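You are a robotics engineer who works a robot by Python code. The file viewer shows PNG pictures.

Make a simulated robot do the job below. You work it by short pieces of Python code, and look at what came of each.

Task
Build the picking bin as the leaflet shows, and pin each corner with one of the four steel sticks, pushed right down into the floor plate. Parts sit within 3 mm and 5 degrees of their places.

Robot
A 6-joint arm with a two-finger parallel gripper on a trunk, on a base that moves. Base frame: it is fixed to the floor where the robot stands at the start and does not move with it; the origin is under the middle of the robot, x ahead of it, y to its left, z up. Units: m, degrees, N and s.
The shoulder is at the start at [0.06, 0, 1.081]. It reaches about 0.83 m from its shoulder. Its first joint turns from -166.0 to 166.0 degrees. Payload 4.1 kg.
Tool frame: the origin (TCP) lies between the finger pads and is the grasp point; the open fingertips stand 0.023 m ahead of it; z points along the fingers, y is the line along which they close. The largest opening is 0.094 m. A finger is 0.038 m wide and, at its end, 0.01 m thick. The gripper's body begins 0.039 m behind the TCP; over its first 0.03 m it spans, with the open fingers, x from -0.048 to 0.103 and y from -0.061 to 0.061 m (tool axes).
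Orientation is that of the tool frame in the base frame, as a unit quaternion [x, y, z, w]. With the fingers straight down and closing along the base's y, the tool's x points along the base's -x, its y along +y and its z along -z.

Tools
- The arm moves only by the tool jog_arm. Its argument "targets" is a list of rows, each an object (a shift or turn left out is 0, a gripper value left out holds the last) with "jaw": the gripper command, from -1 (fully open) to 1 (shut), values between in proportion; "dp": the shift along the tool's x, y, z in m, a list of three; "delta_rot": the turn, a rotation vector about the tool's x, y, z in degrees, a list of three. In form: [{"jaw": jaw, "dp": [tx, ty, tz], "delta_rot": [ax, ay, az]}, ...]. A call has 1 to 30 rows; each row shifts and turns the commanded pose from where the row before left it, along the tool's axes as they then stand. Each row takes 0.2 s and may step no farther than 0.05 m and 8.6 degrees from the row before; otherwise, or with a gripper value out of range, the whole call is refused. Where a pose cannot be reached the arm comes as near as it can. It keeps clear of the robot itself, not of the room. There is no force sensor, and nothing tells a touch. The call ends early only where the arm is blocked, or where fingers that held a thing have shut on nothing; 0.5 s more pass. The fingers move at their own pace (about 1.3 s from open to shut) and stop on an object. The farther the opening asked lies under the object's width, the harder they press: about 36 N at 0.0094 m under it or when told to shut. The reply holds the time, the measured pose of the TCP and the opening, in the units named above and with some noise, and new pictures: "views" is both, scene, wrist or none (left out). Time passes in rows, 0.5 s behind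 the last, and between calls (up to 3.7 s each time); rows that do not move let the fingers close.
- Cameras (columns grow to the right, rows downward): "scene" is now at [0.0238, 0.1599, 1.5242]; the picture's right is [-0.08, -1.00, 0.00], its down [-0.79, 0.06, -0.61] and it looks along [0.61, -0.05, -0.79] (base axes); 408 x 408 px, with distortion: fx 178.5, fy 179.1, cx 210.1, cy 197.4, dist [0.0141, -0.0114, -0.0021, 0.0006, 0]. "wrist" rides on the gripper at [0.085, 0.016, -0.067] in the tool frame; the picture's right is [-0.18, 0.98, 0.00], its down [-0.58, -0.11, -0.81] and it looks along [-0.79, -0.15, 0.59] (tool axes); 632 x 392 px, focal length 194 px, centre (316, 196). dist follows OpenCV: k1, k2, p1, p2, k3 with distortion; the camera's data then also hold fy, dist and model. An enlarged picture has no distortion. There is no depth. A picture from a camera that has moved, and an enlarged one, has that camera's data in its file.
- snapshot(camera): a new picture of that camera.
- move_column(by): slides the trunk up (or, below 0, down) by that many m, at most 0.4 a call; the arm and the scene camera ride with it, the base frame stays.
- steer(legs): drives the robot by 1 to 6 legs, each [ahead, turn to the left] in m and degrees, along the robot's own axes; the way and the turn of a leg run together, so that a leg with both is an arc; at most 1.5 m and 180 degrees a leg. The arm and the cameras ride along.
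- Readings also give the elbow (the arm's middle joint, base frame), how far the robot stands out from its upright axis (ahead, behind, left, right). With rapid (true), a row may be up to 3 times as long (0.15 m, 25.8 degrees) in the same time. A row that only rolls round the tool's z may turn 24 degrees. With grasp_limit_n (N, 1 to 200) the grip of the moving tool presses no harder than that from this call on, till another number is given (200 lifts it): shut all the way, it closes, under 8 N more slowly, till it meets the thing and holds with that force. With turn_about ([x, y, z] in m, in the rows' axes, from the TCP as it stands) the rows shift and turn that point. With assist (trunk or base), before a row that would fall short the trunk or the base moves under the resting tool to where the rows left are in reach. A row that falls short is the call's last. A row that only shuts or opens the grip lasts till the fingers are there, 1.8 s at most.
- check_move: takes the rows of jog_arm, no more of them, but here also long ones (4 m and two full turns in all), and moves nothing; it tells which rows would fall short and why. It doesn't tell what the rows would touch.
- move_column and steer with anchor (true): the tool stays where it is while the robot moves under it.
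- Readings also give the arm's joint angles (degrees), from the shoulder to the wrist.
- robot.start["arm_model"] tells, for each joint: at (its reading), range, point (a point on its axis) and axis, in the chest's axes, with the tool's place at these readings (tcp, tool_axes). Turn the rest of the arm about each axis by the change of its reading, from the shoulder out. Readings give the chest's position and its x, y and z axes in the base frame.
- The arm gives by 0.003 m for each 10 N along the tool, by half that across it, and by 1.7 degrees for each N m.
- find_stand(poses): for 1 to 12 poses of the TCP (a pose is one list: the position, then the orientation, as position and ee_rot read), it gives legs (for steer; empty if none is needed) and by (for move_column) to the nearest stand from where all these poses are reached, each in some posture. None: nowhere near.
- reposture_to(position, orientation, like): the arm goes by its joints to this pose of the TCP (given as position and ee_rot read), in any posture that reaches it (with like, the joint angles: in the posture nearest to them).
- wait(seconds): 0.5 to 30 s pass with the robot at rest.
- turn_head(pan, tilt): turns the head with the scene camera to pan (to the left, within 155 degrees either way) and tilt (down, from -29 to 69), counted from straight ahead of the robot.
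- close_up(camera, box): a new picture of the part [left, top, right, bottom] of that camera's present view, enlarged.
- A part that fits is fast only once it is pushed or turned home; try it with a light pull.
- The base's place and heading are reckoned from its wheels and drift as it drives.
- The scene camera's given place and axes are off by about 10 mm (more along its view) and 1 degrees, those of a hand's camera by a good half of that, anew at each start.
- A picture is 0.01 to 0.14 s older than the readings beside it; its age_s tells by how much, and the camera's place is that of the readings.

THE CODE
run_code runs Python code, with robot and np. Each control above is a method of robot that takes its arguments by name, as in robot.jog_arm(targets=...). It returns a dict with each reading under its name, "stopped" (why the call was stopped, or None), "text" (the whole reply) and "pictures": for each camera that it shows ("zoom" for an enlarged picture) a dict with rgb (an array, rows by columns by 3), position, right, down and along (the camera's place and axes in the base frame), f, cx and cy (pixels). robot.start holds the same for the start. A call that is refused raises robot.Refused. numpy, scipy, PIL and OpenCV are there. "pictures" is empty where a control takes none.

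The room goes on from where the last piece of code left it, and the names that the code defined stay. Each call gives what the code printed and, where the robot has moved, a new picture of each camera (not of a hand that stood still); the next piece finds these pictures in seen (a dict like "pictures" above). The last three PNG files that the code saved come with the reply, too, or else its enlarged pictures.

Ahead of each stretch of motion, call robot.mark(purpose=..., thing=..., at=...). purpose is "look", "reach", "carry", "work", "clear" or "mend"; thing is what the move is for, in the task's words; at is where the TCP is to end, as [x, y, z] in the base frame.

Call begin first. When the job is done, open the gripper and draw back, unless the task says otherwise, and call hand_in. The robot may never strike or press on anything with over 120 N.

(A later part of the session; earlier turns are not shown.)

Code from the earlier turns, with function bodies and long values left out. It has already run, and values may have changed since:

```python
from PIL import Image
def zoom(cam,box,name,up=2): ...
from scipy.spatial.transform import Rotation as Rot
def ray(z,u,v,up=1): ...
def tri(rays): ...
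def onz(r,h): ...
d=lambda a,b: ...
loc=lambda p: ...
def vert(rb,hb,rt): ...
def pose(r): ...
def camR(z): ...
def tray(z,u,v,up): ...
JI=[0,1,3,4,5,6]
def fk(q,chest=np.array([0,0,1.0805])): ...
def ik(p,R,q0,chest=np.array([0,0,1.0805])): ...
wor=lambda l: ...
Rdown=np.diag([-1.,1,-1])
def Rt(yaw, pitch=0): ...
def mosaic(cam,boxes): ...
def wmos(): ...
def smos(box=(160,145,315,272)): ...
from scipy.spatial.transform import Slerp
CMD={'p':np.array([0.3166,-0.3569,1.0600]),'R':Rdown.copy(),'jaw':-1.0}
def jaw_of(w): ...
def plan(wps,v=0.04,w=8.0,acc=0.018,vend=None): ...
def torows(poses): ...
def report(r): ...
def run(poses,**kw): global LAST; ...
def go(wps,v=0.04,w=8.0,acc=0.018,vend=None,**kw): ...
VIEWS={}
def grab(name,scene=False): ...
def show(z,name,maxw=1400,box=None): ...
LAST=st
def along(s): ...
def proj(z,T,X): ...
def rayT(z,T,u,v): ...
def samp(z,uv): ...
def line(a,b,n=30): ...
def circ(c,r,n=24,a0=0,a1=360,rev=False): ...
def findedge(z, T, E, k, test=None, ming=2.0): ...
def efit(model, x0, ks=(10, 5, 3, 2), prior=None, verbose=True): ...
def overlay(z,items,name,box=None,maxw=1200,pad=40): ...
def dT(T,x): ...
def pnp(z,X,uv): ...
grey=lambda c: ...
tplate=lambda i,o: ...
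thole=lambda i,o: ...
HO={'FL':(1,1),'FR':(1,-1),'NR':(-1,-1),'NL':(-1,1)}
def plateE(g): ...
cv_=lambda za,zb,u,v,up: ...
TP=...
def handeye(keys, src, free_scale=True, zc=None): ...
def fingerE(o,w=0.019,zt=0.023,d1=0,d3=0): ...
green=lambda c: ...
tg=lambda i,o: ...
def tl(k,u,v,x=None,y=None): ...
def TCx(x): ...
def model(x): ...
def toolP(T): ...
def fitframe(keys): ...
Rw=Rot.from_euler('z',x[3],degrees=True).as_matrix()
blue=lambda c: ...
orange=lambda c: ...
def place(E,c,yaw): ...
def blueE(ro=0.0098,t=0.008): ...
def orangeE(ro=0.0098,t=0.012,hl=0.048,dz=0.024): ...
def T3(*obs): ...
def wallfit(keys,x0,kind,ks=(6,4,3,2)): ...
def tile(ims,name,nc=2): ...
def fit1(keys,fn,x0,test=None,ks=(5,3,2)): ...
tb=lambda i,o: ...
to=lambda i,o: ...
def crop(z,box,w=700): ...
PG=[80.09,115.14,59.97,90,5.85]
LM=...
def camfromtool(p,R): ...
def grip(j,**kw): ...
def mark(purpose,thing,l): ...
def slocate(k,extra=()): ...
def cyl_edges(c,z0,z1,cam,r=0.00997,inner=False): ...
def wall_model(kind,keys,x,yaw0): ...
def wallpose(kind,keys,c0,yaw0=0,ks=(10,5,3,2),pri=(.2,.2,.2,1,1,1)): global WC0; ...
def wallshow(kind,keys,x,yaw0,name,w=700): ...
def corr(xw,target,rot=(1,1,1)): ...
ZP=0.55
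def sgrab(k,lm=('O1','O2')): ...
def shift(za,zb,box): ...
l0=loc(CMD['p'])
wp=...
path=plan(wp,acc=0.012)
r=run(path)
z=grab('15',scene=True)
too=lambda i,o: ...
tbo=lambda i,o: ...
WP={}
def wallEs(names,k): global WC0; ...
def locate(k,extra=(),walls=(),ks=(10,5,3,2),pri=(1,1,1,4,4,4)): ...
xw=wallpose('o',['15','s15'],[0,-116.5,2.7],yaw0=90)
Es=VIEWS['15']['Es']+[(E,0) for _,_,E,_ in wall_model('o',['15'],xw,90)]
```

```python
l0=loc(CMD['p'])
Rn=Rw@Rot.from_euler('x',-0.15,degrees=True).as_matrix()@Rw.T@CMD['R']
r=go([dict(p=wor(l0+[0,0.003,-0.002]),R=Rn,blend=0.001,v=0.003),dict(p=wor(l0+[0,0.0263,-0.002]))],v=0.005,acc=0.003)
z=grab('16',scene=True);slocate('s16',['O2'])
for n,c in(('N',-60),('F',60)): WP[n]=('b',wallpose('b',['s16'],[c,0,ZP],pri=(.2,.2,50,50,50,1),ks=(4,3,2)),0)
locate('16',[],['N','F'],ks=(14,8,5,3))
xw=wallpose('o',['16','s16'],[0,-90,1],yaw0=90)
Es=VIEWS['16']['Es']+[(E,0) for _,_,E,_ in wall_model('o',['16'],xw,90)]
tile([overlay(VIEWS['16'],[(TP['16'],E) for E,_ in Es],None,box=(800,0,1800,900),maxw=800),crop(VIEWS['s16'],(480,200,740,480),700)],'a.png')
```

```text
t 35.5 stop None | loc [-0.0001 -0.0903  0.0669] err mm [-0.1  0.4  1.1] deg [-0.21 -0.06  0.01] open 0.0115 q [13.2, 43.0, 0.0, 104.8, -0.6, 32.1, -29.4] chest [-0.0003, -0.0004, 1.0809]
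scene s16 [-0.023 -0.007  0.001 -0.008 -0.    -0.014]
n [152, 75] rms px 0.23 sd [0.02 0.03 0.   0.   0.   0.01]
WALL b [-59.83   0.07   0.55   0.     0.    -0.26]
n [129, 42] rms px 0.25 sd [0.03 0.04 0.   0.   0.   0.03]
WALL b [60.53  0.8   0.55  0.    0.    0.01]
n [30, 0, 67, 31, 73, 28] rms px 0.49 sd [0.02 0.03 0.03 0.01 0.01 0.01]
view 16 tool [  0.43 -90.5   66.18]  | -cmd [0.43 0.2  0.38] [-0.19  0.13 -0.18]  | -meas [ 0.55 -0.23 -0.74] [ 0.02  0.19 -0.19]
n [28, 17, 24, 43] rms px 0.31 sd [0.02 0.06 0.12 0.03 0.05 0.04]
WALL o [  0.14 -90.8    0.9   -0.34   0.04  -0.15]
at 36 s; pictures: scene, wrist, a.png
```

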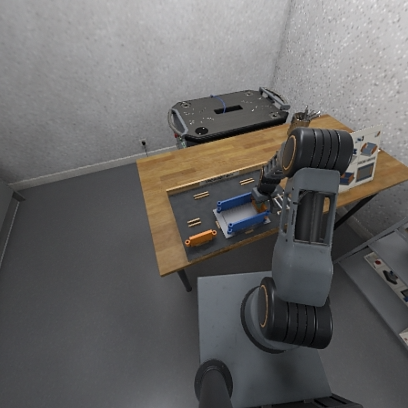

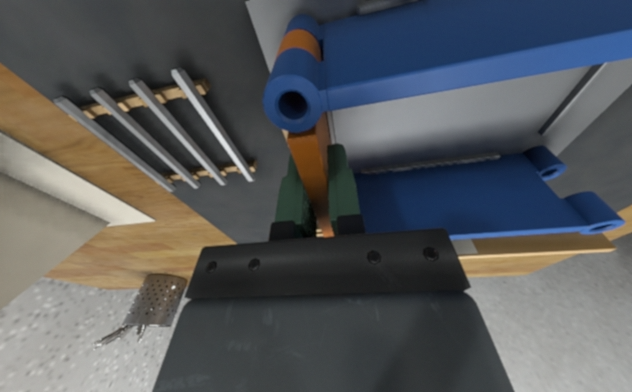

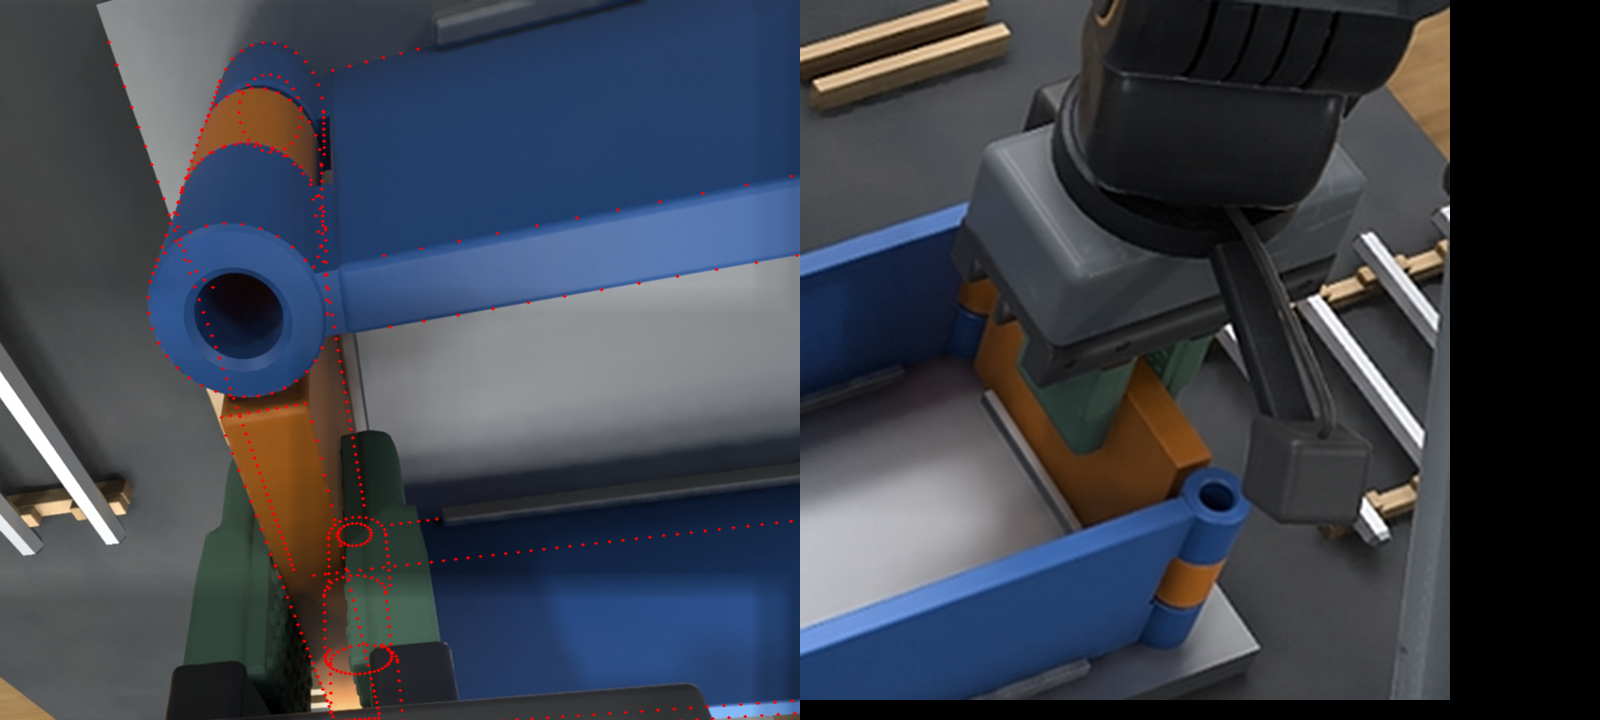

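```python
l0=loc(CMD['p'])
Rn=Rw@Rot.from_euler('x',0.2,degrees=True).as_matrix()@Rw.T@CMD['R']
r=go([dict(p=wor(l0+[0,0.0008,0]),R=Rn)],v=0.001,acc=0.003)
z=grab('17',scene=True);slocate('s17',['O2'])
locate('17',[],['N','F'],ks=(14,8,5,3))
xw=wallpose('o',['17','s17'],[0,-90,0.8],yaw0=90)
Image.new('RGB',(8,8)).save('a.png')
```

```text
t 36.0 stop None | loc [ 0.0002 -0.0902  0.0667] err mm [ 0.2 -0.3  0.9] deg [ 0.03 -0.24  0.01] open 0.0115 q [13.3, 42.9, 0.0, 105.0, 0.1, 32.0, -30.1] chest [-0.0002, -0.0005, 1.0809]
scene s17 [-0.025  0.002  0.001 -0.012 -0.006 -0.014]
n [31, 0, 63, 33, 71, 29] rms px 0.49 sd [0.02 0.03 0.03 0.01 0.01 0.01]
view 17 tool [  0.07 -89.84  66.2 ]  | -cmd [0.07 0.06 0.4 ] [-0.09 -0.04 -0.14]  | -meas [-0.16  0.32 -0.52] [-0.12  0.2  -0.15]
n [33, 18, 23, 42] rms px 0.41 sd [0.03 0.07 0.12 0.04 0.06 0.05]
WALL o [ -0.03 -89.85   0.77  -0.06  -0.06  -0.12]
at 36 s; pictures: scene, wrist, a.png
```

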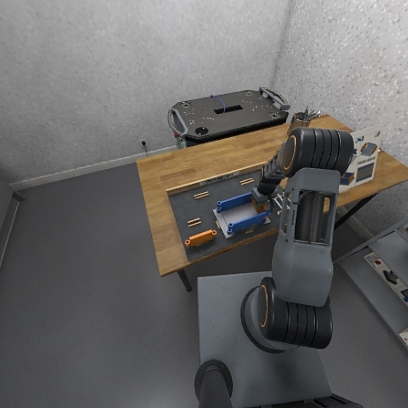

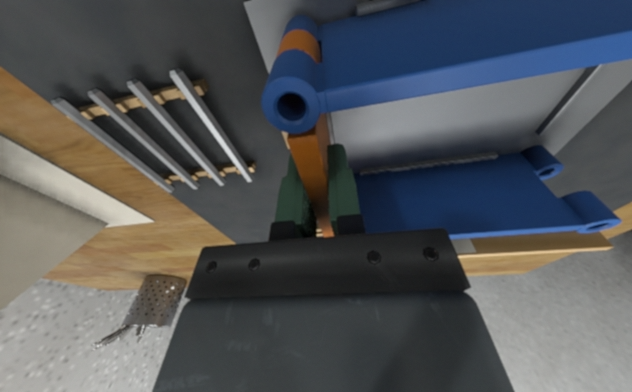

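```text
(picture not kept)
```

```python
mark('clear','first orange wall',(0,-0.09,0.125))
r=grip(jaw_of(0.034))
mark('reach','second orange wall',(-0.050,0.220,0.051))
l0=loc(CMD['p'])
r=go([dict(p=wor([l0[0],l0[1],0.132]),blend=0.022,v=0.025),dict(p=wor((-0.0502,0.22,0.122)),R=Rt(90),blend=0.03),dict(p=wor((-0.0502,0.22,0.051)),v=0.025)],acc=0.012)
z=grab('18',scene=True);locate('18',['O2']);slocate('s18',['O2'])
WP['R']=('o',wallpose('o',['s18'],[0,-90,ZP],yaw0=90,pri=(.2,.2,50,50,50,1),ks=(4,3,2)),90)
show(VIEWS['s18'],'a.png',800)
```

```text
t 36.7 stop None | loc [ 0.0002 -0.09    0.0666] err mm [ 0.2 -0.1  0.8] deg [ 0.03 -0.24  0.01] open 0.0347 q [13.3, 42.9, 0.0, 105.0, 0.1, 32.0, -30.1] chest [-0.0003, -0.0004, 1.0809]
t 40.9 stop None | loc [-0.0502  0.2197  0.0492] err mm [ 0.  -0.3 -1.8] deg [ 0.16 -0.02 -0.  ] open 0.0347 q [-30.7, 36.0, 0.0, 126.3, 0.4, 17.6, -76.4] chest [-0.0003, -0.0003, 1.0809]
n [0, 0, 62] rms px 0.42 sd [0.08 0.04 0.05 0.03 0.04 0.04]
view 18 tool [-48.94 219.92  49.33]  | -cmd [ 1.26 -0.08 -1.67] [ 0.11 -0.18 -0.14]  | -meas [1.24 0.19 0.12] [-0.05 -0.15 -0.14]
scene s18 [-0.014 -0.018 -0.011 -0.005 -0.    -0.019]
n [0, 0] rms px 0.0 sd [0. 0. 0. 0. 0. 0.]
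WALL o [  0.   -90.     0.55   0.     0.     0.  ]
at 41 s; pictures: scene, wrist, a.png
```

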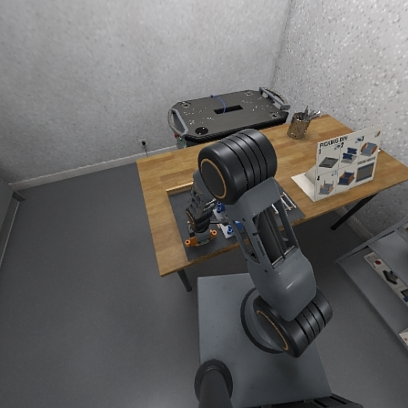

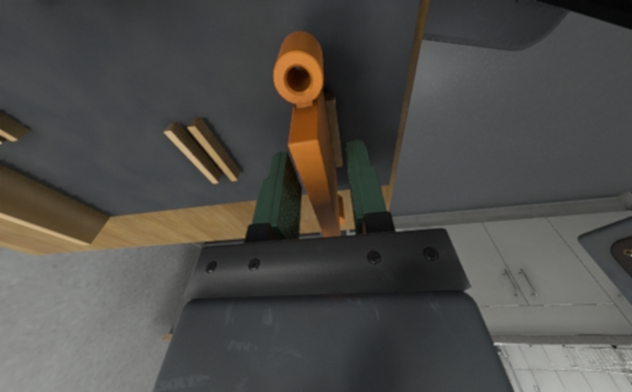

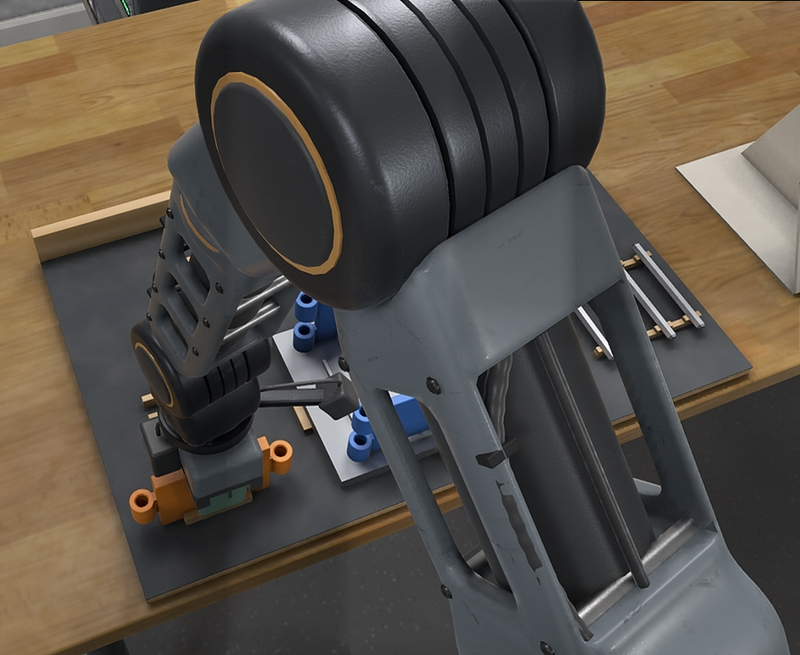

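```python
r=grip(1.0)
assert 0.007<r['opening']<0.014
zpick=loc(pose(r)[0])[2]
mark('carry','second orange wall',(0,0.090,zpick+0.014))
l0=loc(CMD['p'])
wp=[dict(p=wor(l0+[0,0,0.02]),v=0.02),dict(p=wor([l0[0],l0[1],0.095]),R=Rt(85),blend=0.02,v=0.025),dict(p=wor((0,0.130,0.088)),R=Rt(0),blend=0.012),dict(p=wor((0,0.117,zpick+0.014+0.002)),v=0.015)]
path=plan(wp,acc=0.012);print(len(path),robot.check_move(targets=torows(path))['text'])
r=run(path)
z=grab('19',scene=True);slocate('s19',[])
locate('19',[],['N','F'],ks=(14,8,5,3))
xw=wallpose('o',['19','s19'],[0,117,2.5],yaw0=90)
Es=VIEWS['19']['Es']+[(E,0) for _,_,E,_ in wall_model('o',['19'],xw,90)]
tile([overlay(VIEWS['19'],[(TP['19'],E) for E,_ in Es],None,box=(200,0,1500,1000),maxw=800),crop(VIEWS['s19'],(250,280,560,600),650)],'a.png')
```

```text
t 41.8 stop None | loc [-0.0502  0.2199  0.0496] err mm [-0.  -0.1 -1.4] deg [ 0.32 -0.05 -0.  ] open 0.0115 q [-30.7, 35.9, 0.0, 126.3, 0.5, 17.7, -76.5] chest [-0.0003, -0.0003, 1.0809]
17 every row is in reach
t 45.6 stop None | loc [-0.0002  0.1165  0.0646] err mm [-0.2 -0.5 -1. ] deg [ 0.1  -0.13  0.12] open 0.0114 q [-13.9, 36.8, 0.0, 118.6, 0.0, 24.5, -2.7] chest [-0.0002, -0.0003, 1.0809]
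scene s19 [ 0.001  0.    -0.013 -0.006 -0.007 -0.   ]
n [33, 0, 77, 28, 64, 8] rms px 0.56 sd [0.03 0.02 0.04 0.01 0.01 0.01]
view 19 tool [  0.42 116.16  65.5 ]  | -cmd [ 0.42 -0.84 -0.12] [ 0.01 -0.05 -0.24]  | -meas [ 0.63 -0.29  0.88] [-0.08  0.08 -0.37]
n [53, 45, 8, 30] rms px 0.35 sd [0.03 0.02 0.08 0.02 0.04 0.02]
WALL o [  0.35 116.27   2.7   -0.04  -0.11  -0.15]
at 46 s; pictures: scene, wrist, a.png
```

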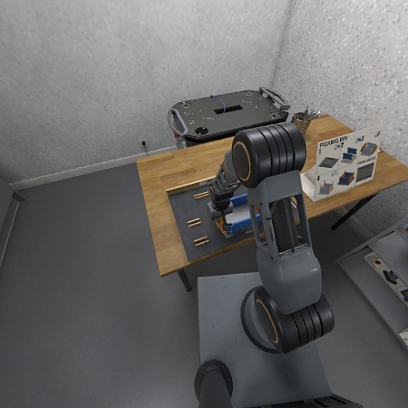

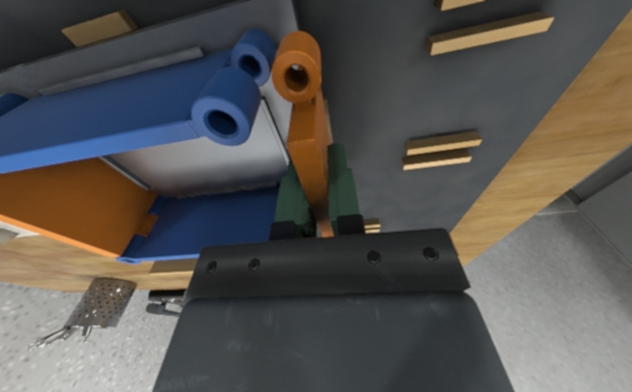

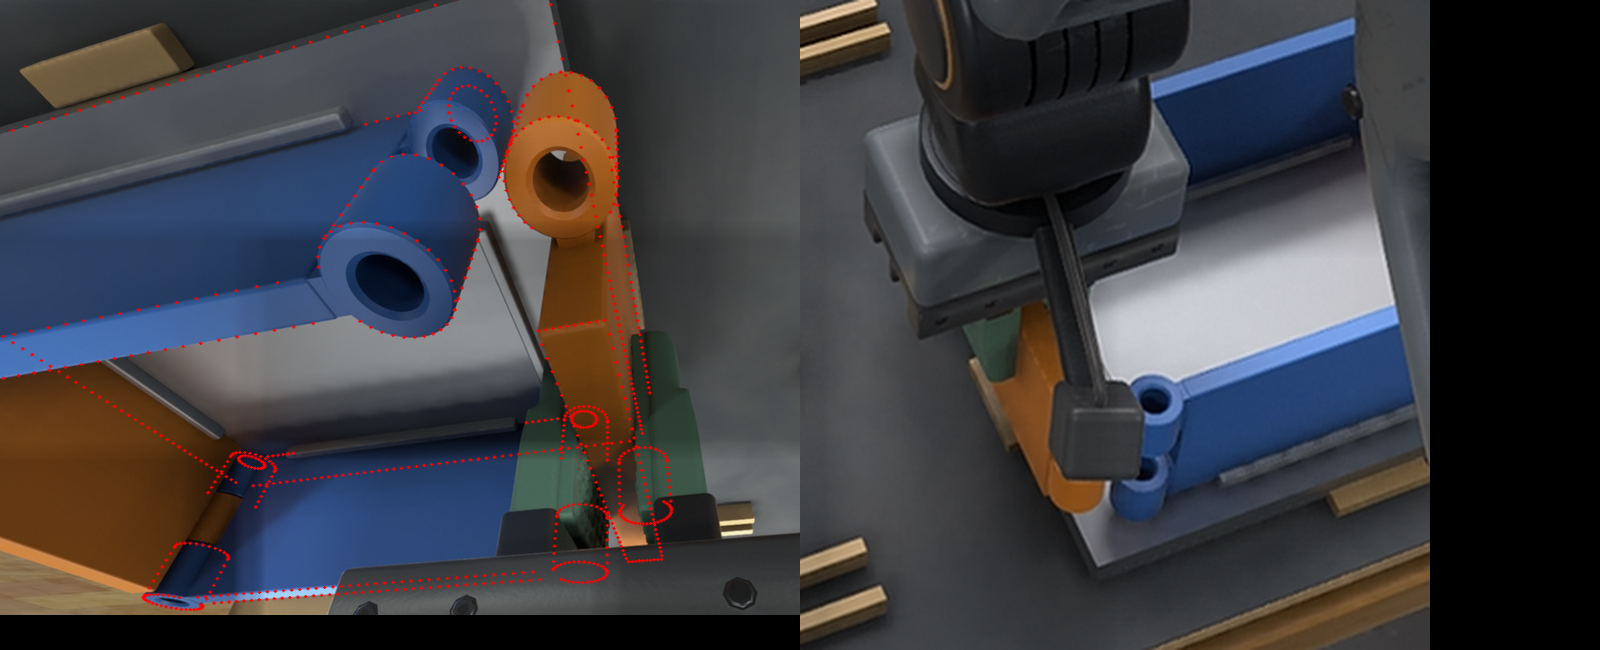

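```python
l0=loc(CMD['p'])
r=go([dict(p=wor(l0+[-0.0002,-0.003,-0.0019]),blend=0.001,v=0.003),dict(p=wor(l0+[-0.0002,-0.0262,-0.0019]))],v=0.005,acc=0.003)
z=grab('20',scene=True);slocate('s20',[])
for n,c in(('N',-60),): wallpose('b',['s20'],[c,0,ZP],pri=(.2,.2,50,50,50,1),ks=(4,3,2))
locate('20',[],['N','F'],ks=(14,8,5,3))
xw=wallpose('o',['20','s20'],[0,90,0.8],yaw0=90)
Es=VIEWS['20']['Es']+[(E,0) for _,_,E,_ in wall_model('o',['20'],xw,90)]
tile([overlay(VIEWS['20'],[(TP['20'],E) for E,_ in Es],None,box=(200,0,1500,1000),maxw=800),crop(VIEWS['s20'],(250,280,560,600),600)],'a.png')
```

```text
t 47.3 stop None | loc [-0.0005  0.0901  0.0636] err mm [-0.3 -0.7 -0.1] deg [ 0.1  -0.13  0.12] open 0.0114 q [-10.2, 37.2, 0.0, 118.2, 0.1, 24.5, -6.6] chest [-0.0003, -0.0004, 1.0809]
scene s20 [ 0.001 -0.002  0.002  0.005 -0.002  0.002]
n [64, 39] rms px 0.26 sd [0.03 0.05 0.01 0.01 0.01 0.03]
WALL b [-59.59   0.42   0.55  -0.     0.    -0.12]
n [60, 0, 79, 57, 49, 9] rms px 0.58 sd [0.02 0.02 0.04 0.01 0.01 0.01]
view 20 tool [-0.04 90.73 64.04]  | -cmd [ 0.16 -0.07  0.32] [ 0.13 -0.08 -0.16]  | -meas [0.44 0.61 0.42] [ 0.04  0.05 -0.28]
n [39, 46, 18, 35] rms px 0.31 sd [0.02 0.02 0.07 0.02 0.04 0.02]
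WALL o [-0.16 90.9   1.15  0.05 -0.03 -0.11]
at 47 s; pictures: scene, wrist, a.png
```

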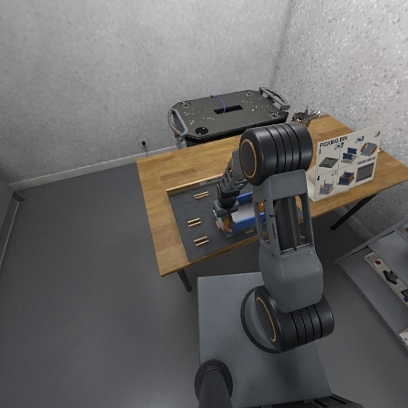

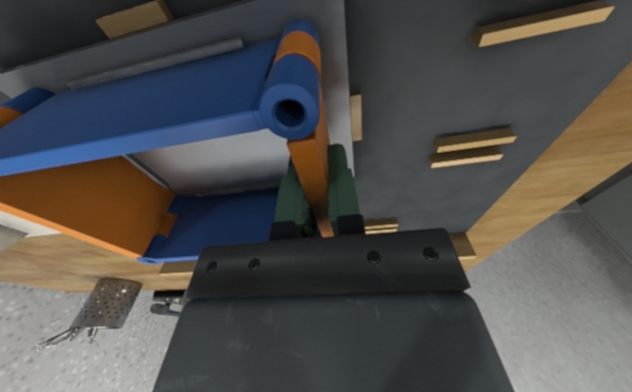

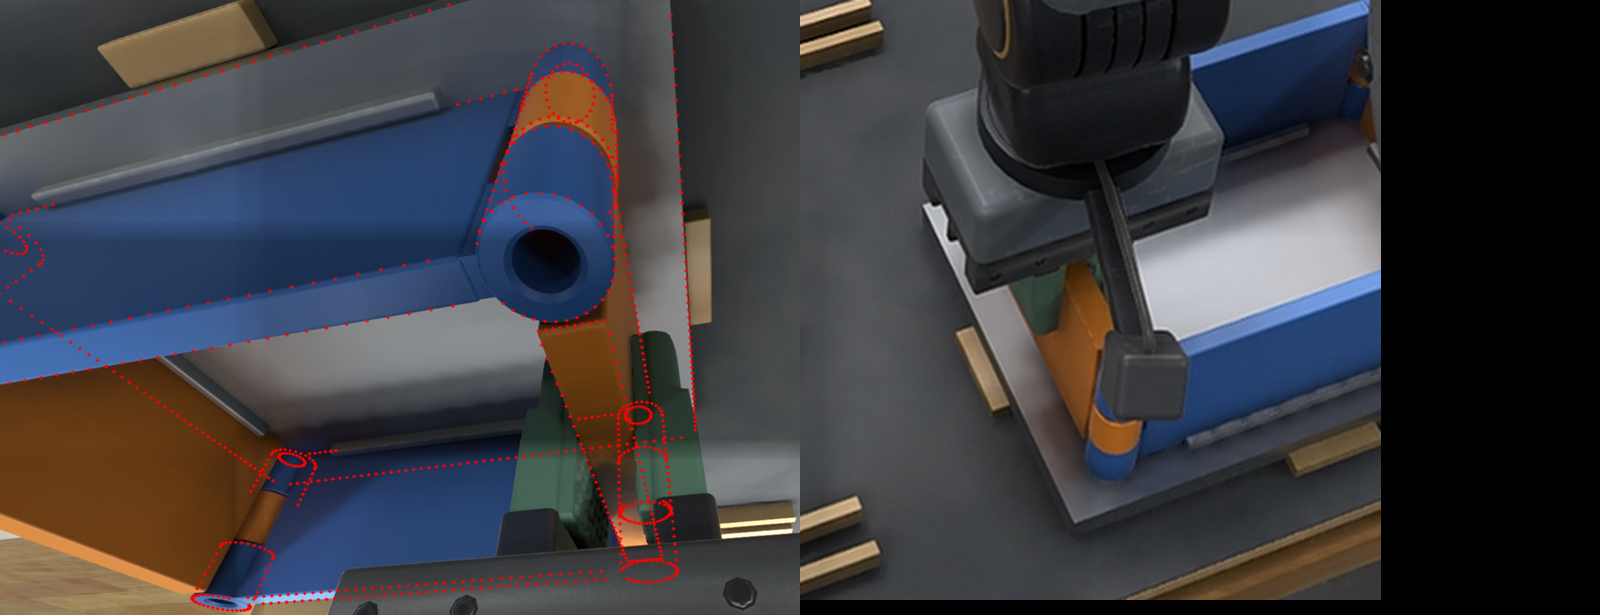

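```python
l0=loc(CMD['p'])
r=go([dict(p=wor(l0+[0.0001,-0.0008,-0.0006]))],v=0.001,acc=0.003)
z=grab('21',scene=True);slocate('s21',[])
locate('21',[],['N','F'],ks=(14,8,5,3))
xw=wallpose('o',['21','s21'],[0,90,0.8],yaw0=90)
# sticks
def c1(u,v): return ('1',920+u*0.4,v*0.4)
tile([crop(VIEWS['15'],(280,180,1120,740),1400)],'a.png',1)
```

```text
t 47.9 stop None | loc [-0.0001  0.0903  0.0637] err mm [-0.   0.3  0.6] deg [ 0.08 -0.24  0.12] open 0.0114 q [-10.1, 37.2, 0.0, 118.2, 0.1, 24.5, -6.8] chest [-0.0003, -0.0004, 1.0809]
scene s21 [ 0.007  0.004  0.009  0.011 -0.007 -0.002]
n [63, 0, 88, 59, 49, 10] rms px 0.58 sd [0.02 0.02 0.03 0.01 0.01 0.01]
view 21 tool [-0.27 90.02 63.98]  | -cmd [-0.17  0.02  0.86] [ 0.12 -0.09 -0.16]  | -meas [-0.16 -0.3   0.26] [ 0.04  0.15 -0.28]
n [43, 39, 18, 36] rms px 0.31 sd [0.02 0.02 0.07 0.02 0.03 0.02]
WALL o [-0.39 90.18  1.24  0.02 -0.07 -0.1 ]
at 48 s; pictures: scene, wrist, a.png
```

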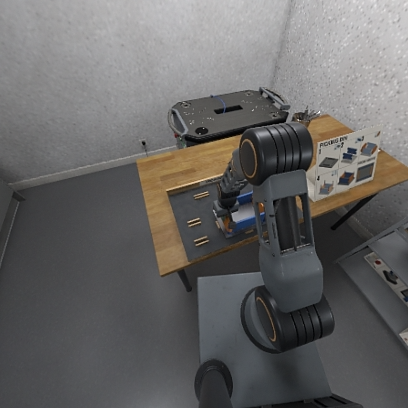

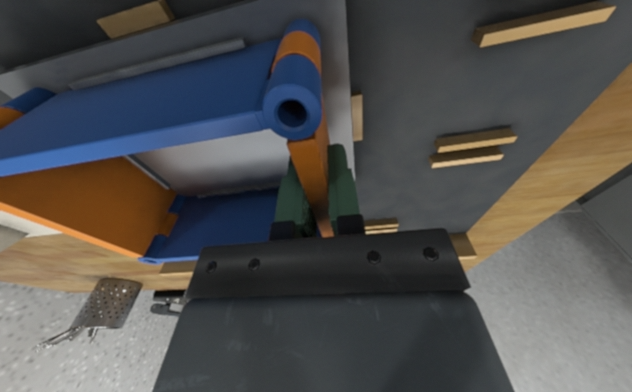

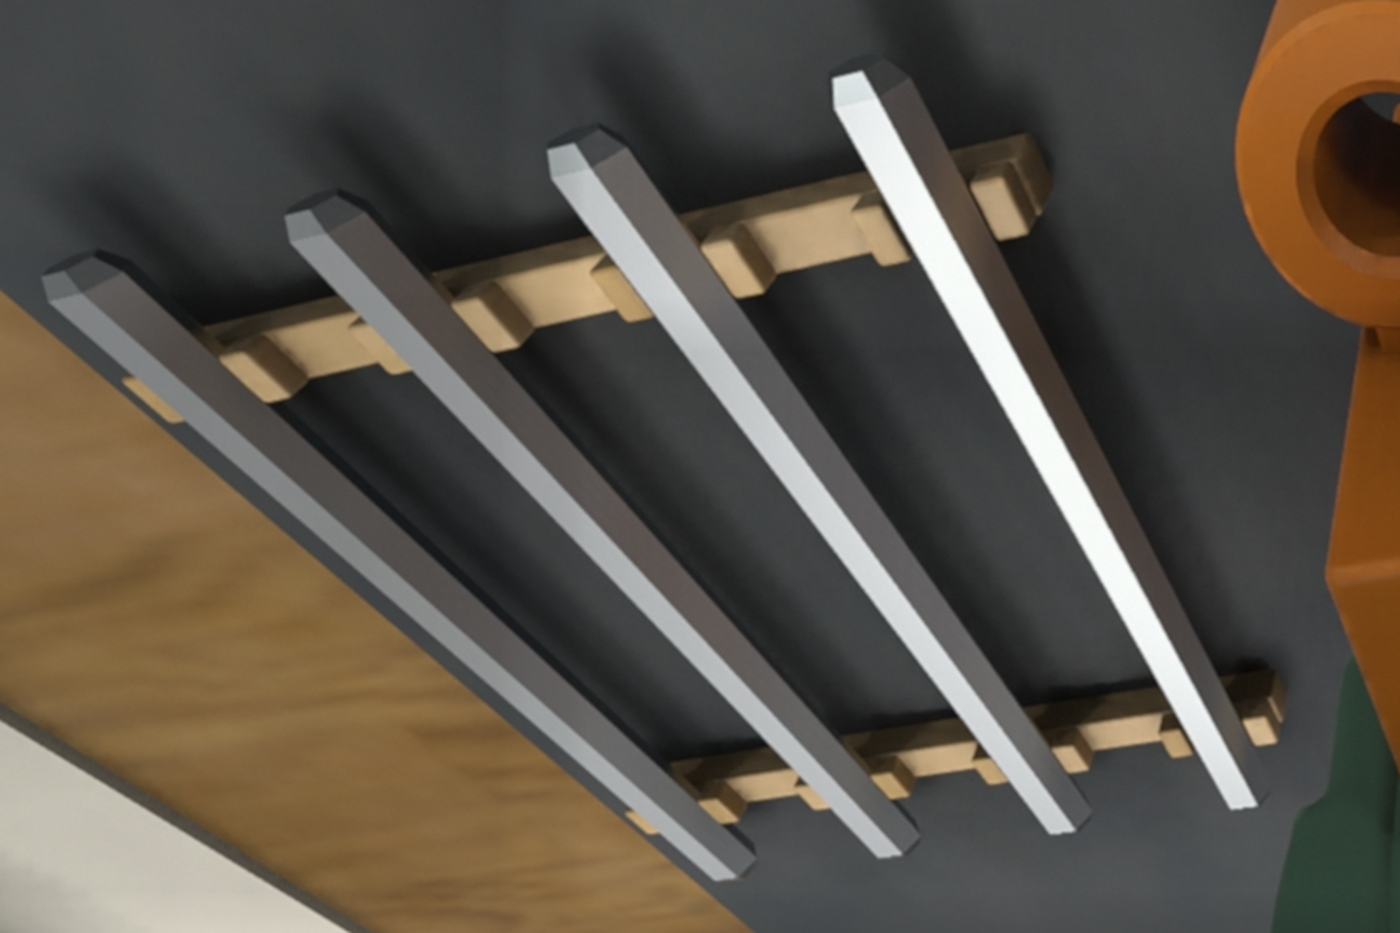

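```python
WP['L']=('o',np.array([-0.39,90.18,ZP,0,0,-0.1]),90);WP['R']=('o',np.array([0,-89.85,ZP,0,0,-0.1]),90)
locate('15',[],['N','F'],ks=(14,8,5,3))
def c15(u,v): return ('15',280+u*0.6,180+v*0.6)
for nm,a,b in [('s1 near',(1036,475),(834,108)),('s1 near',(1061,490),(873,99)),('s1 far',(669,1138),(1229,810)),('s1 far',(696,1152),(1257,806)),('s1 tip',(1042,449),(835,75)),('s1 tip',(1062,462),(862,70)),
  ('s2 near',(812,334),(551,178)),('s2 near',(840,350),(588,169)),('s3 near',(565,186),(291,246)),('s3 near',(597,202),(324,237)),('s4 near',(290,8),(50,305)),('s4 near',(326,28),(80,294)),
  ('lug n',(1031,569),(970,181)),('lug n',(1053,587),(1000,175)),('lug n',(1029,630),(1029,235)),('lug f',(755,1067),(1240,718)),('lug f',(759,1105),(1278,743)),('bar',(845,450),(742,222))]:
    print(nm,*T3(c1(*a),c15(*b)))
Image.new('RGB',(8,8)).save('a.png')
```

```text
n [14, 0, 50, 23, 64, 38] rms px 0.51 sd [0.02 0.02 0.04 0.01 0.01 0.01]
view 15 tool [   0.54 -116.78   68.31]  | -cmd [0.54 0.22 0.51] [ 0.24  0.12 -0.15]  | -meas [ 0.94 -0.81  0.09] [-0.01  0.04 -0.16]
s1 near [ -58.4 -176.7    2.4] [0. 0.]
s1 near [ -58.3 -172.7    1.9] [0. 0.]
s1 far [  47.9 -177.7    1.1] [0. 0.]
s1 far [  47.8 -172.6    1.4] [0.2 0.2]
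s1 tip [ -60.2 -176.6   -1. ] [0.1 0.1]
s1 tip [ -60.2 -173.6   -0.7] [0.2 0.2]
s2 near [ -58.3 -209.6    2. ] [0. 0.]
s2 near [ -58.2 -205.6    1.4] [0.1 0.1]
s3 near [ -57.9 -242.3    2.3] [0.1 0.1]
s3 near [ -58.  -238.4    1.9] [0. 0.]
s4 near [ -58.1 -275.5    1.9] [0.1 0.1]
s4 near [ -58.2 -271.4    1.3] [0.1 0.1]
lug n [ -48.1 -169.6   -2.9] [0. 0.]
lug n [ -48.  -165.9   -2.3] [0.2 0.2]
lug n [ -42.1 -165.9   -2.1] [0. 0.]
lug f [  31.4 -169.7   -2.2] [0.2 0.2]
lug f [  37.5 -165.7   -2.2] [0. 0.]
bar [ -48.2 -198.5   -5.9] [0.1 0.1]
at 48 s; pictures: a.png
```

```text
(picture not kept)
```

```python
Rz=lambda a:Rot.from_euler('z',a,degrees=True).as_matrix()
Ry=lambda a:Rot.from_euler('y',a,degrees=True).as_matrix()
def Rins(psi,th): # hand (and camera) at azimuth psi, stick axis (sin th,0,cos th) in tool pointing down
    return Rw@Rz(psi-180)@Rdown@Ry(-th)
def Rpick(tipaz,th): # camera on top; tip points to azimuth tipaz
    return Rw@Rz(tipaz-180)@Rdown@Ry(90-th)
def allik(p,R):
    out=[]
    for q4 in(-120,-60,0,60,120):
        for q5 in(-60,60):
            for q6 in(-120,0,120):
                q,e=ik(p,R,[15,45,0,95,q4,q5,q6])
                if e<0.5 and not any(np.abs(q-o).max()<2 for o in out): out.append(q)
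    return [q[JI].round(0).tolist() for q in out]
for th in(40,):
    s=np.array([np.sin(np.radians(th)),0,np.cos(np.radians(th))]);print(Rw.T@Rins(30,th)@s,Rw.T@Rpick(0,th)@s)
    for y in(-0.175,-0.2735):
        print('pick B',th,y,allik(wor((-0.035,y,0.018)),Rpick(0,th)))
        print('pick A',th,y,allik(wor((0.025,y,0.018)),Rpick(180,th)))
    for nm,(sx,sy) in HO.items():
        for psi in(60,30,0,-30,-60,-90):
            print(nm,psi,allik(wor((0.06*sx,0.09*sy,0.17)),Rins(psi,th)))
Image.new('RGB',(8,8)).save('a.png')
```

```text
[-0. -0. -1.] [1. 0. 0.]
pick B 40 -0.175 [[38.0, 55.0, 113.0, -64.0, -44.0, -166.0], [38.0, 55.0, 113.0, 116.0, 44.0, 14.0]]
pick A 40 -0.175 []
pick B 40 -0.2735 [[45.0, 61.0, 94.0, -85.0, -43.0, -147.0], [45.0, 61.0, 94.0, 95.0, 43.0, 33.0]]
pick A 40 -0.2735 []
FL 60 [[-23.0, 43.0, 90.0, -32.0, 76.0, 142.0], [-23.0, 43.0, 90.0, 148.0, -76.0, -38.0]]
FL 30 [[-18.0, 49.0, 79.0, -18.0, 89.0, 158.0], [-18.0, 49.0, 79.0, 162.0, -89.0, -22.0]]
FL 0 []
FL -30 [[-6.0, 51.0, 76.0, 12.0, 92.0, -164.0]]
FL -60 [[-1.0, 45.0, 85.0, -153.0, -81.0, 32.0], [-1.0, 45.0, 85.0, 27.0, 81.0, -148.0]]
FL -90 [[3.0, 38.0, 99.0, -138.0, -65.0, 45.0], [3.0, 38.0, 99.0, 42.0, 65.0, -135.0]]
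FR 60 [[-3.0, 45.0, 87.0, -42.0, 68.0, 129.0], [-3.0, 45.0, 87.0, 138.0, -68.0, -51.0]]
FR 30 [[0.0, 53.0, 70.0, -28.0, 87.0, 142.0], [0.0, 53.0, 70.0, 152.0, -87.0, -38.0]]
FR 0 [[5.0, 61.0, 56.0, -14.0, 101.0, 160.0]]
FR -30 []
FR -60 [[16.0, 59.0, 59.0, -163.0, -98.0, 24.0], [16.0, 59.0, 59.0, 17.0, 98.0, -156.0]]
FR -90 [[20.0, 52.0, 74.0, -149.0, -83.0, 41.0], [20.0, 52.0, 74.0, 31.0, 83.0, -139.0]]
NR 60 [[1.0, 29.0, 116.0, -49.0, 57.0, 138.0], [1.0, 29.0, 116.0, 131.0, -57.0, -42.0]]
NR 30 [[5.0, 36.0, 103.0, -32.0, 71.0, 147.0], [5.0, 36.0, 103.0, 148.0, -71.0, -33.0]]
NR 0 [[10.0, 41.0, 94.0, -17.0, 82.0, 161.0], [10.0, 41.0, 94.0, 163.0, -82.0, -19.0]]
NR -30 []
NR -60 [[23.0, 42.0, 92.0, 13.0, 85.0, -166.0]]
NR -90 [[29.0, 38.0, 100.0, -152.0, -75.0, 29.0], [29.0, 38.0, 100.0, 28.0, 75.0, -151.0]]
NL 60 [[-25.0, 27.0, 120.0, -34.0, 65.0, 151.0], [-25.0, 27.0, 120.0, 146.0, -65.0, -29.0]]
NL 30 [[-18.0, 32.0, 111.0, -19.0, 75.0, 163.0], [-18.0, 32.0, 111.0, 161.0, -75.0, -17.0]]
NL 0 []
NL -30 [[-3.0, 33.0, 108.0, 11.0, 78.0, -170.0]]
NL -60 [[4.0, 30.0, 115.0, -154.0, -71.0, 23.0], [4.0, 30.0, 115.0, 26.0, 71.0, -157.0]]
NL -90 [[9.0, 24.0, 125.0, -138.0, -59.0, 33.0], [9.0, 24.0, 125.0, 42.0, 59.0, -147.0]]
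at 48 s; pictures: a.png
```

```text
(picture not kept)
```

```python
TH=40;PSI=45
def boxpts(x0,x1,y0,y1,z0,z1,s=0.006):
    g=[np.linspace(a,b,max(2,int((b-a)/s)+2)) for a,b in((x0,x1),(y0,y1),(z0,z1))]
    P=np.stack(np.meshgrid(*g),-1).reshape(-1,3);m=np.zeros(len(P),bool)
    for i,gg in enumerate(g): m|=(P[:,i]==gg[0])|(P[:,i]==gg[-1])
    return P[m]
sph=np.random.default_rng(0).normal(size=(300,3));sph/=np.linalg.norm(sph,axis=1)[:,None]
def hand(o,stick=None):
    H_={'fing':np.vstack([boxpts(-.019,.019,o/2,o/2+.011,0,.023,.003),boxpts(-.019,.019,-o/2-.011,-o/2,0,.023,.003),boxpts(-.021,.021,o/2,o/2+.018,-.039,0.005),boxpts(-.021,.021,-o/2-.018,-o/2,-.039,0.005)]),
     'body':np.vstack([boxpts(-.03,.03,-.063,.063,-.11,-.039),boxpts(-.05,-.03,-.025,.025,-.11,-.039),boxpts(-.045,.045,-.045,.045,-.22,-.11,.012)]),'cam':np.array([.095,.016,-.073])+sph*0.028}
    if stick is not None: H_['stick']=np.linspace(stick[0],stick[1],30)
    return H_
OBS={'N':(-.064,-.056,-.08,.08,0,.0736),'F':(.056,.064,-.08,.08,0,.0736),'L':(-.05,.05,.084,.096,0,.0736),'R':(-.05,.05,-.096,-.084,0,.0736),'plate':(-.08,.08,-.115,.115,-.02,0.0005),'mat':(-.13,.4,-.9,.4,-.05,-.0135),'leaf':(-.08,.15,-.75,-.40,-.02,.26),'rail':(.25,.275,-.31,.31,-.02,.03)}
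for n,(sx,sy) in HO.items(): OBS['k'+n]=(sx*.06-.01,sx*.06+.01,sy*.09-.01,sy*.09+.01,0,.0736)
def clearance(poses,stick=None,o=None):
    best={};pp=[(CMD['p'],CMD['R'],CMD['jaw'])]+list(poses)
    for i in range(1,len(pp)):
        for s in(0.5,1):
            p=pp[i-1][0]*(1-s)+pp[i][0]*s;R=Slerp([0,1],Rot.from_matrix([pp[i-1][1],pp[i][1]]))([s])[0].as_matrix()
            for hn,P in hand(o or max(0.008,(1-pp[i][2])*0.047),stick).items():
                X=P@(Rw.T@R).T+loc(p)
                for on,b in OBS.items():
                    b=np.array(b).reshape(3,2);dd=np.linalg.norm(np.maximum(0,np.maximum(b[:,0]-X,X-b[:,1])),axis=1).min()
                    if dd<best.get((hn,on),(1,))[0]: best[(hn,on)]=(dd,i)
    print('clear:',[(k,round(v[0]*1000,1),v[1]) for k,v in sorted(best.items(),key=lambda kv:kv[1][0])[:7]])
def joints(poses,q=None,pr=True):
    q=np.array(LAST['joint angles'] if q is None else q);Q=[q]
    for p,R,_ in poses:
        q,e=ik(p,R,q);Q.append(q)
        if e>0.5: print('IK fail',e)
    Q=np.array(Q)[:,JI]
    if pr: print(Q[::2].round(0).astype(int).tolist())
    print('rows',len(poses),'max step',np.abs(np.diff(Q,axis=0)).max(0).round(1),'end',Q[-1].round(0));return q
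SY=[-0.175,-0.2078,-0.2405,-0.2735]
RP=Rpick(0,TH)
def pickpos(i,dz=0): return np.array([-0.0283,SY[i],-0.011+dz])-Rw.T@RP@np.array([-0.019,0,0.023])
print(pickpos(0))
l0=loc(CMD['p'])
qa,_=ik(wor([0,0.09,0.14]),Rt(0),LAST['joint angles']);qb,_=ik(wor(pickpos(0,0.09)),RP,[38,50,0,113,116,44,14])
def jmid(qa,qb,s): return fk(qa+(qb-qa)*s)[1]
A=np.array([0,0.09,0.145]);Bp=pickpos(0,0.115)
ortho=lambda R:Rot.from_matrix(R).as_matrix()
wp=[dict(p=wor([l0[0],l0[1],0.10]),jaw=jaw_of(0.034),v=0.025),dict(p=wor(A),R=ortho(jmid(qa,qb,0.05)),blend=0.022)]+[dict(p=wor(A+(Bp-A)*s),R=ortho(jmid(qa,qb,0.05+0.92*s)),blend=0.03) for s in(0.33,0.67,1)]+[dict(p=wor(pickpos(0,0.07)),R=RP,jaw=jaw_of(0.022)),dict(p=wor(pickpos(0,0.028)),v=0.02)]
path=plan(wp,acc=0.012);joints(path);clearance(path);print(robot.check_move(targets=torows(path[:30]))['text'])
Image.new('RGB',(8,8)).save('a.png')
```

```text
[-0.0337 -0.175   0.0183]
[[-10, 37, 118, 0, 24, -7], [-10, 33, 119, 0, 29, -7], [-7, 26, 118, 7, 37, -4], [-1, 26, 118, 15, 39, -2], [5, 27, 117, 23, 41, 1], [10, 28, 117, 31, 42, 5], [16, 29, 117, 39, 43, 8], [21, 31, 117, 46, 44, 11], [26, 32, 117, 54, 44, 16], [30, 33, 117, 62, 44, 20], [33, 34, 118, 72, 43, 23], [36, 35, 118, 82, 43, 27], [38, 35, 119, 94, 41, 29], [38, 42, 119, 108, 41, 24], [38, 49, 116, 113, 43, 18]]
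rows 29 max step [3.  4.6 1.3 7.3 4.5 5. ] end [ 38.  50. 116. 114.  43.  17.]
clear: [(('fing', 'L'), np.float64(0.0), 1), (('body', 'kNR'), np.float64(12.0), 29), (('body', 'R'), np.float64(18.5), 29), (('fing', 'R'), np.float64(27.0), 20), (('fing', 'kNL'), np.float64(28.9), 1), (('fing', 'kNR'), np.float64(28.9), 19), (('fing', 'kFL'), np.float64(29.1), 1)]
every row is in reach
at 48 s; pictures: scene, wrist, a.png
```

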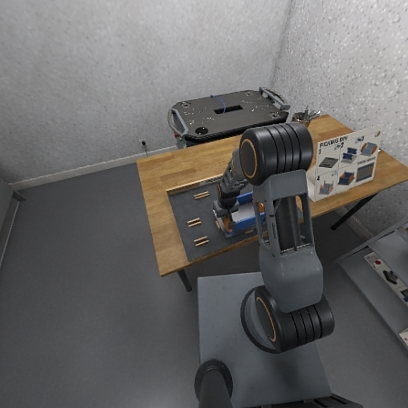

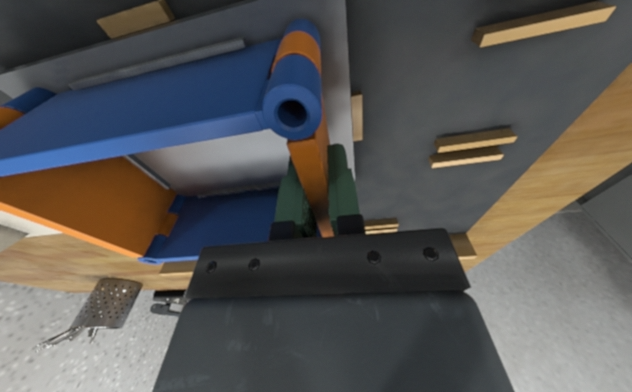

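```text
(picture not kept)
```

```python
def wire(x0,x1,y0,y1,z0,z1):
    P=boxpts(x0,x1,y0,y1,z0,z1,0.004);b=np.array([[x0,x1],[y0,y1],[z0,z1]])
    return P[sum((np.isclose(P[:,i],b[i,0])|np.isclose(P[:,i],b[i,1])).astype(int) for i in range(3))>=2]
HW=np.vstack([wire(-.03,.03,-.063,.063,-.11,-.039),wire(-.05,-.03,-.025,.025,-.11,-.039),np.array([.095,.016,-.073])+sph[:120]*0.028])
ims=[]
for k in('19','4'):
    p,R=toolP(TP[k]);ims.append(overlay(VIEWS['s'+k],[(TP['s'+k],HW@R.T+p)],None,maxw=600))
tile(ims,'a.png')
def stickE(xc,y,zt,hw=0.0021,hl=0.053):
    return np.concatenate([line((xc+hl,y+hw,zt),(xc-hl,y+hw,zt),30),line((xc-hl,y-hw,zt),(xc+hl,y-hw,zt),30)])
tst=lambda i,o:grey(i) and i.mean()>o.mean()+15
for i in range(4):
    x=fit1(['1','15','16'],lambda y,zt,hw:stickE(-0.005,y,zt,hw),[SY[i]*1000,1.8,2.1],tst,(3,2));print(x)
    SY[i]=x[0]/1000;LM['S%d'%i]=(stickE(-0.005,*(x/1000)),tst)
```

```text
n [60, 60, 60] rms px 0.23 sd [0.01 0.02 0.01]
[-174.97    1.1     2.49]
n [60, 60, 60] rms px 0.24 sd [0.01 0.01 0.01]
[-207.92    1.08    2.47]
n [60, 58, 57] rms px 0.24 sd [0.01 0.01 0.01]
[-240.89    1.05    2.48]
n [60, 57, 57] rms px 0.27 sd [0.01 0.01 0.01]
[-273.88    1.      2.47]
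at 48 s; pictures: a.png
```

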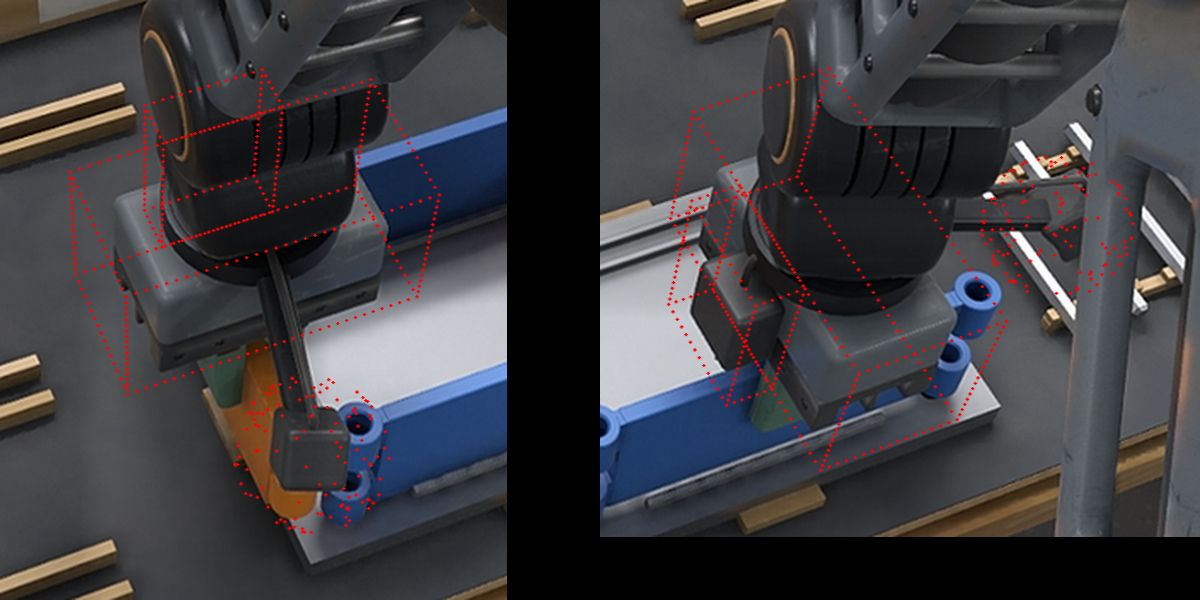

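```python
mark('clear','second orange wall',(0,0.09,0.13))
r=grip(jaw_of(0.034))
mark('reach','first steel stick',pickpos(0))
path=plan(wp,acc=0.012,w=8.4)
r=run(path)
z=grab('22',scene=True);slocate('s22',[])
for n,c in(('N',-60),('F',60)): WP[n]=('b',wallpose('b',['s22'],[c,0,ZP],pri=(.2,.2,50,50,50,1),ks=(4,3,2)),0)
for n,c in(('L',90),('R',-90)): WP[n]=('o',wallpose('o',['s22'],[0,c,ZP],yaw0=90,pri=(.2,.2,50,50,50,1),ks=(4,3,2)),90)
locate('22',['S0','S1','S2','S3'],['N','F','R'],ks=(14,8,5,3))
overlay(z,[(TP['22'],E) for E,_ in z['Es']],'a.png',box=(0,0,2370,1106),maxw=1400);show(VIEWS['s22'],'b.png',928)
```

```text
t 48.7 stop None | loc [-0.0001  0.0903  0.0636] err mm [-0.   0.3  0.5] deg [ 0.1  -0.13  0.12] open 0.0344 q [-10.1, 37.2, 0.0, 118.2, 0.1, 24.5, -6.7] chest [-0.0003, -0.0003, 1.0809]
t 54.7 stop None | loc [-0.0338 -0.1767  0.0448] err mm [-0.1 -1.7 -1.5] deg [-0.09  0.15  0.15] open 0.0222 q [38.2, 50.3, 0.0, 115.6, 113.3, 43.0, 17.0] chest [-0.0002, -0.0005, 1.0809]
scene s22 [-0.004  0.008 -0.005 -0.008 -0.005  0.001]
n [140, 86] rms px 0.27 sd [0.02 0.03 0.01 0.01 0.01 0.02]
WALL b [-59.77   0.08   0.55   0.     0.    -0.17]
n [140, 35] rms px 0.2 sd [0.02 0.03 0.   0.   0.   0.02]
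WALL b [60.59  0.87  0.55  0.    0.   -0.02]
n [79, 63] rms px 0.19 sd [0.03 0.02 0.   0.   0.   0.02]
WALL o [-0.39 90.05  0.55  0.    0.    0.04]
n [80, 42] rms px 0.34 sd [0.07 0.04 0.01 0.01 0.01 0.06]
WALL o [ -0.1  -89.87   0.55  -0.     0.    -0.07]
n [36, 0, 59, 50, 60, 60, 85, 36, 67, 29, 94, 55] rms px 0.51 sd [0.04 0.02 0.01 0.01 0.01 0.01]
view 22 tool [ -34.62 -175.97   44.74]  | -cmd [-0.91 -0.97 -1.6 ] [0.09 0.1  0.08]  | -meas [-0.77  0.75 -0.08] [ 0.18 -0.05 -0.08]
at 55 s; pictures: scene, wrist, a.png, b.png
```

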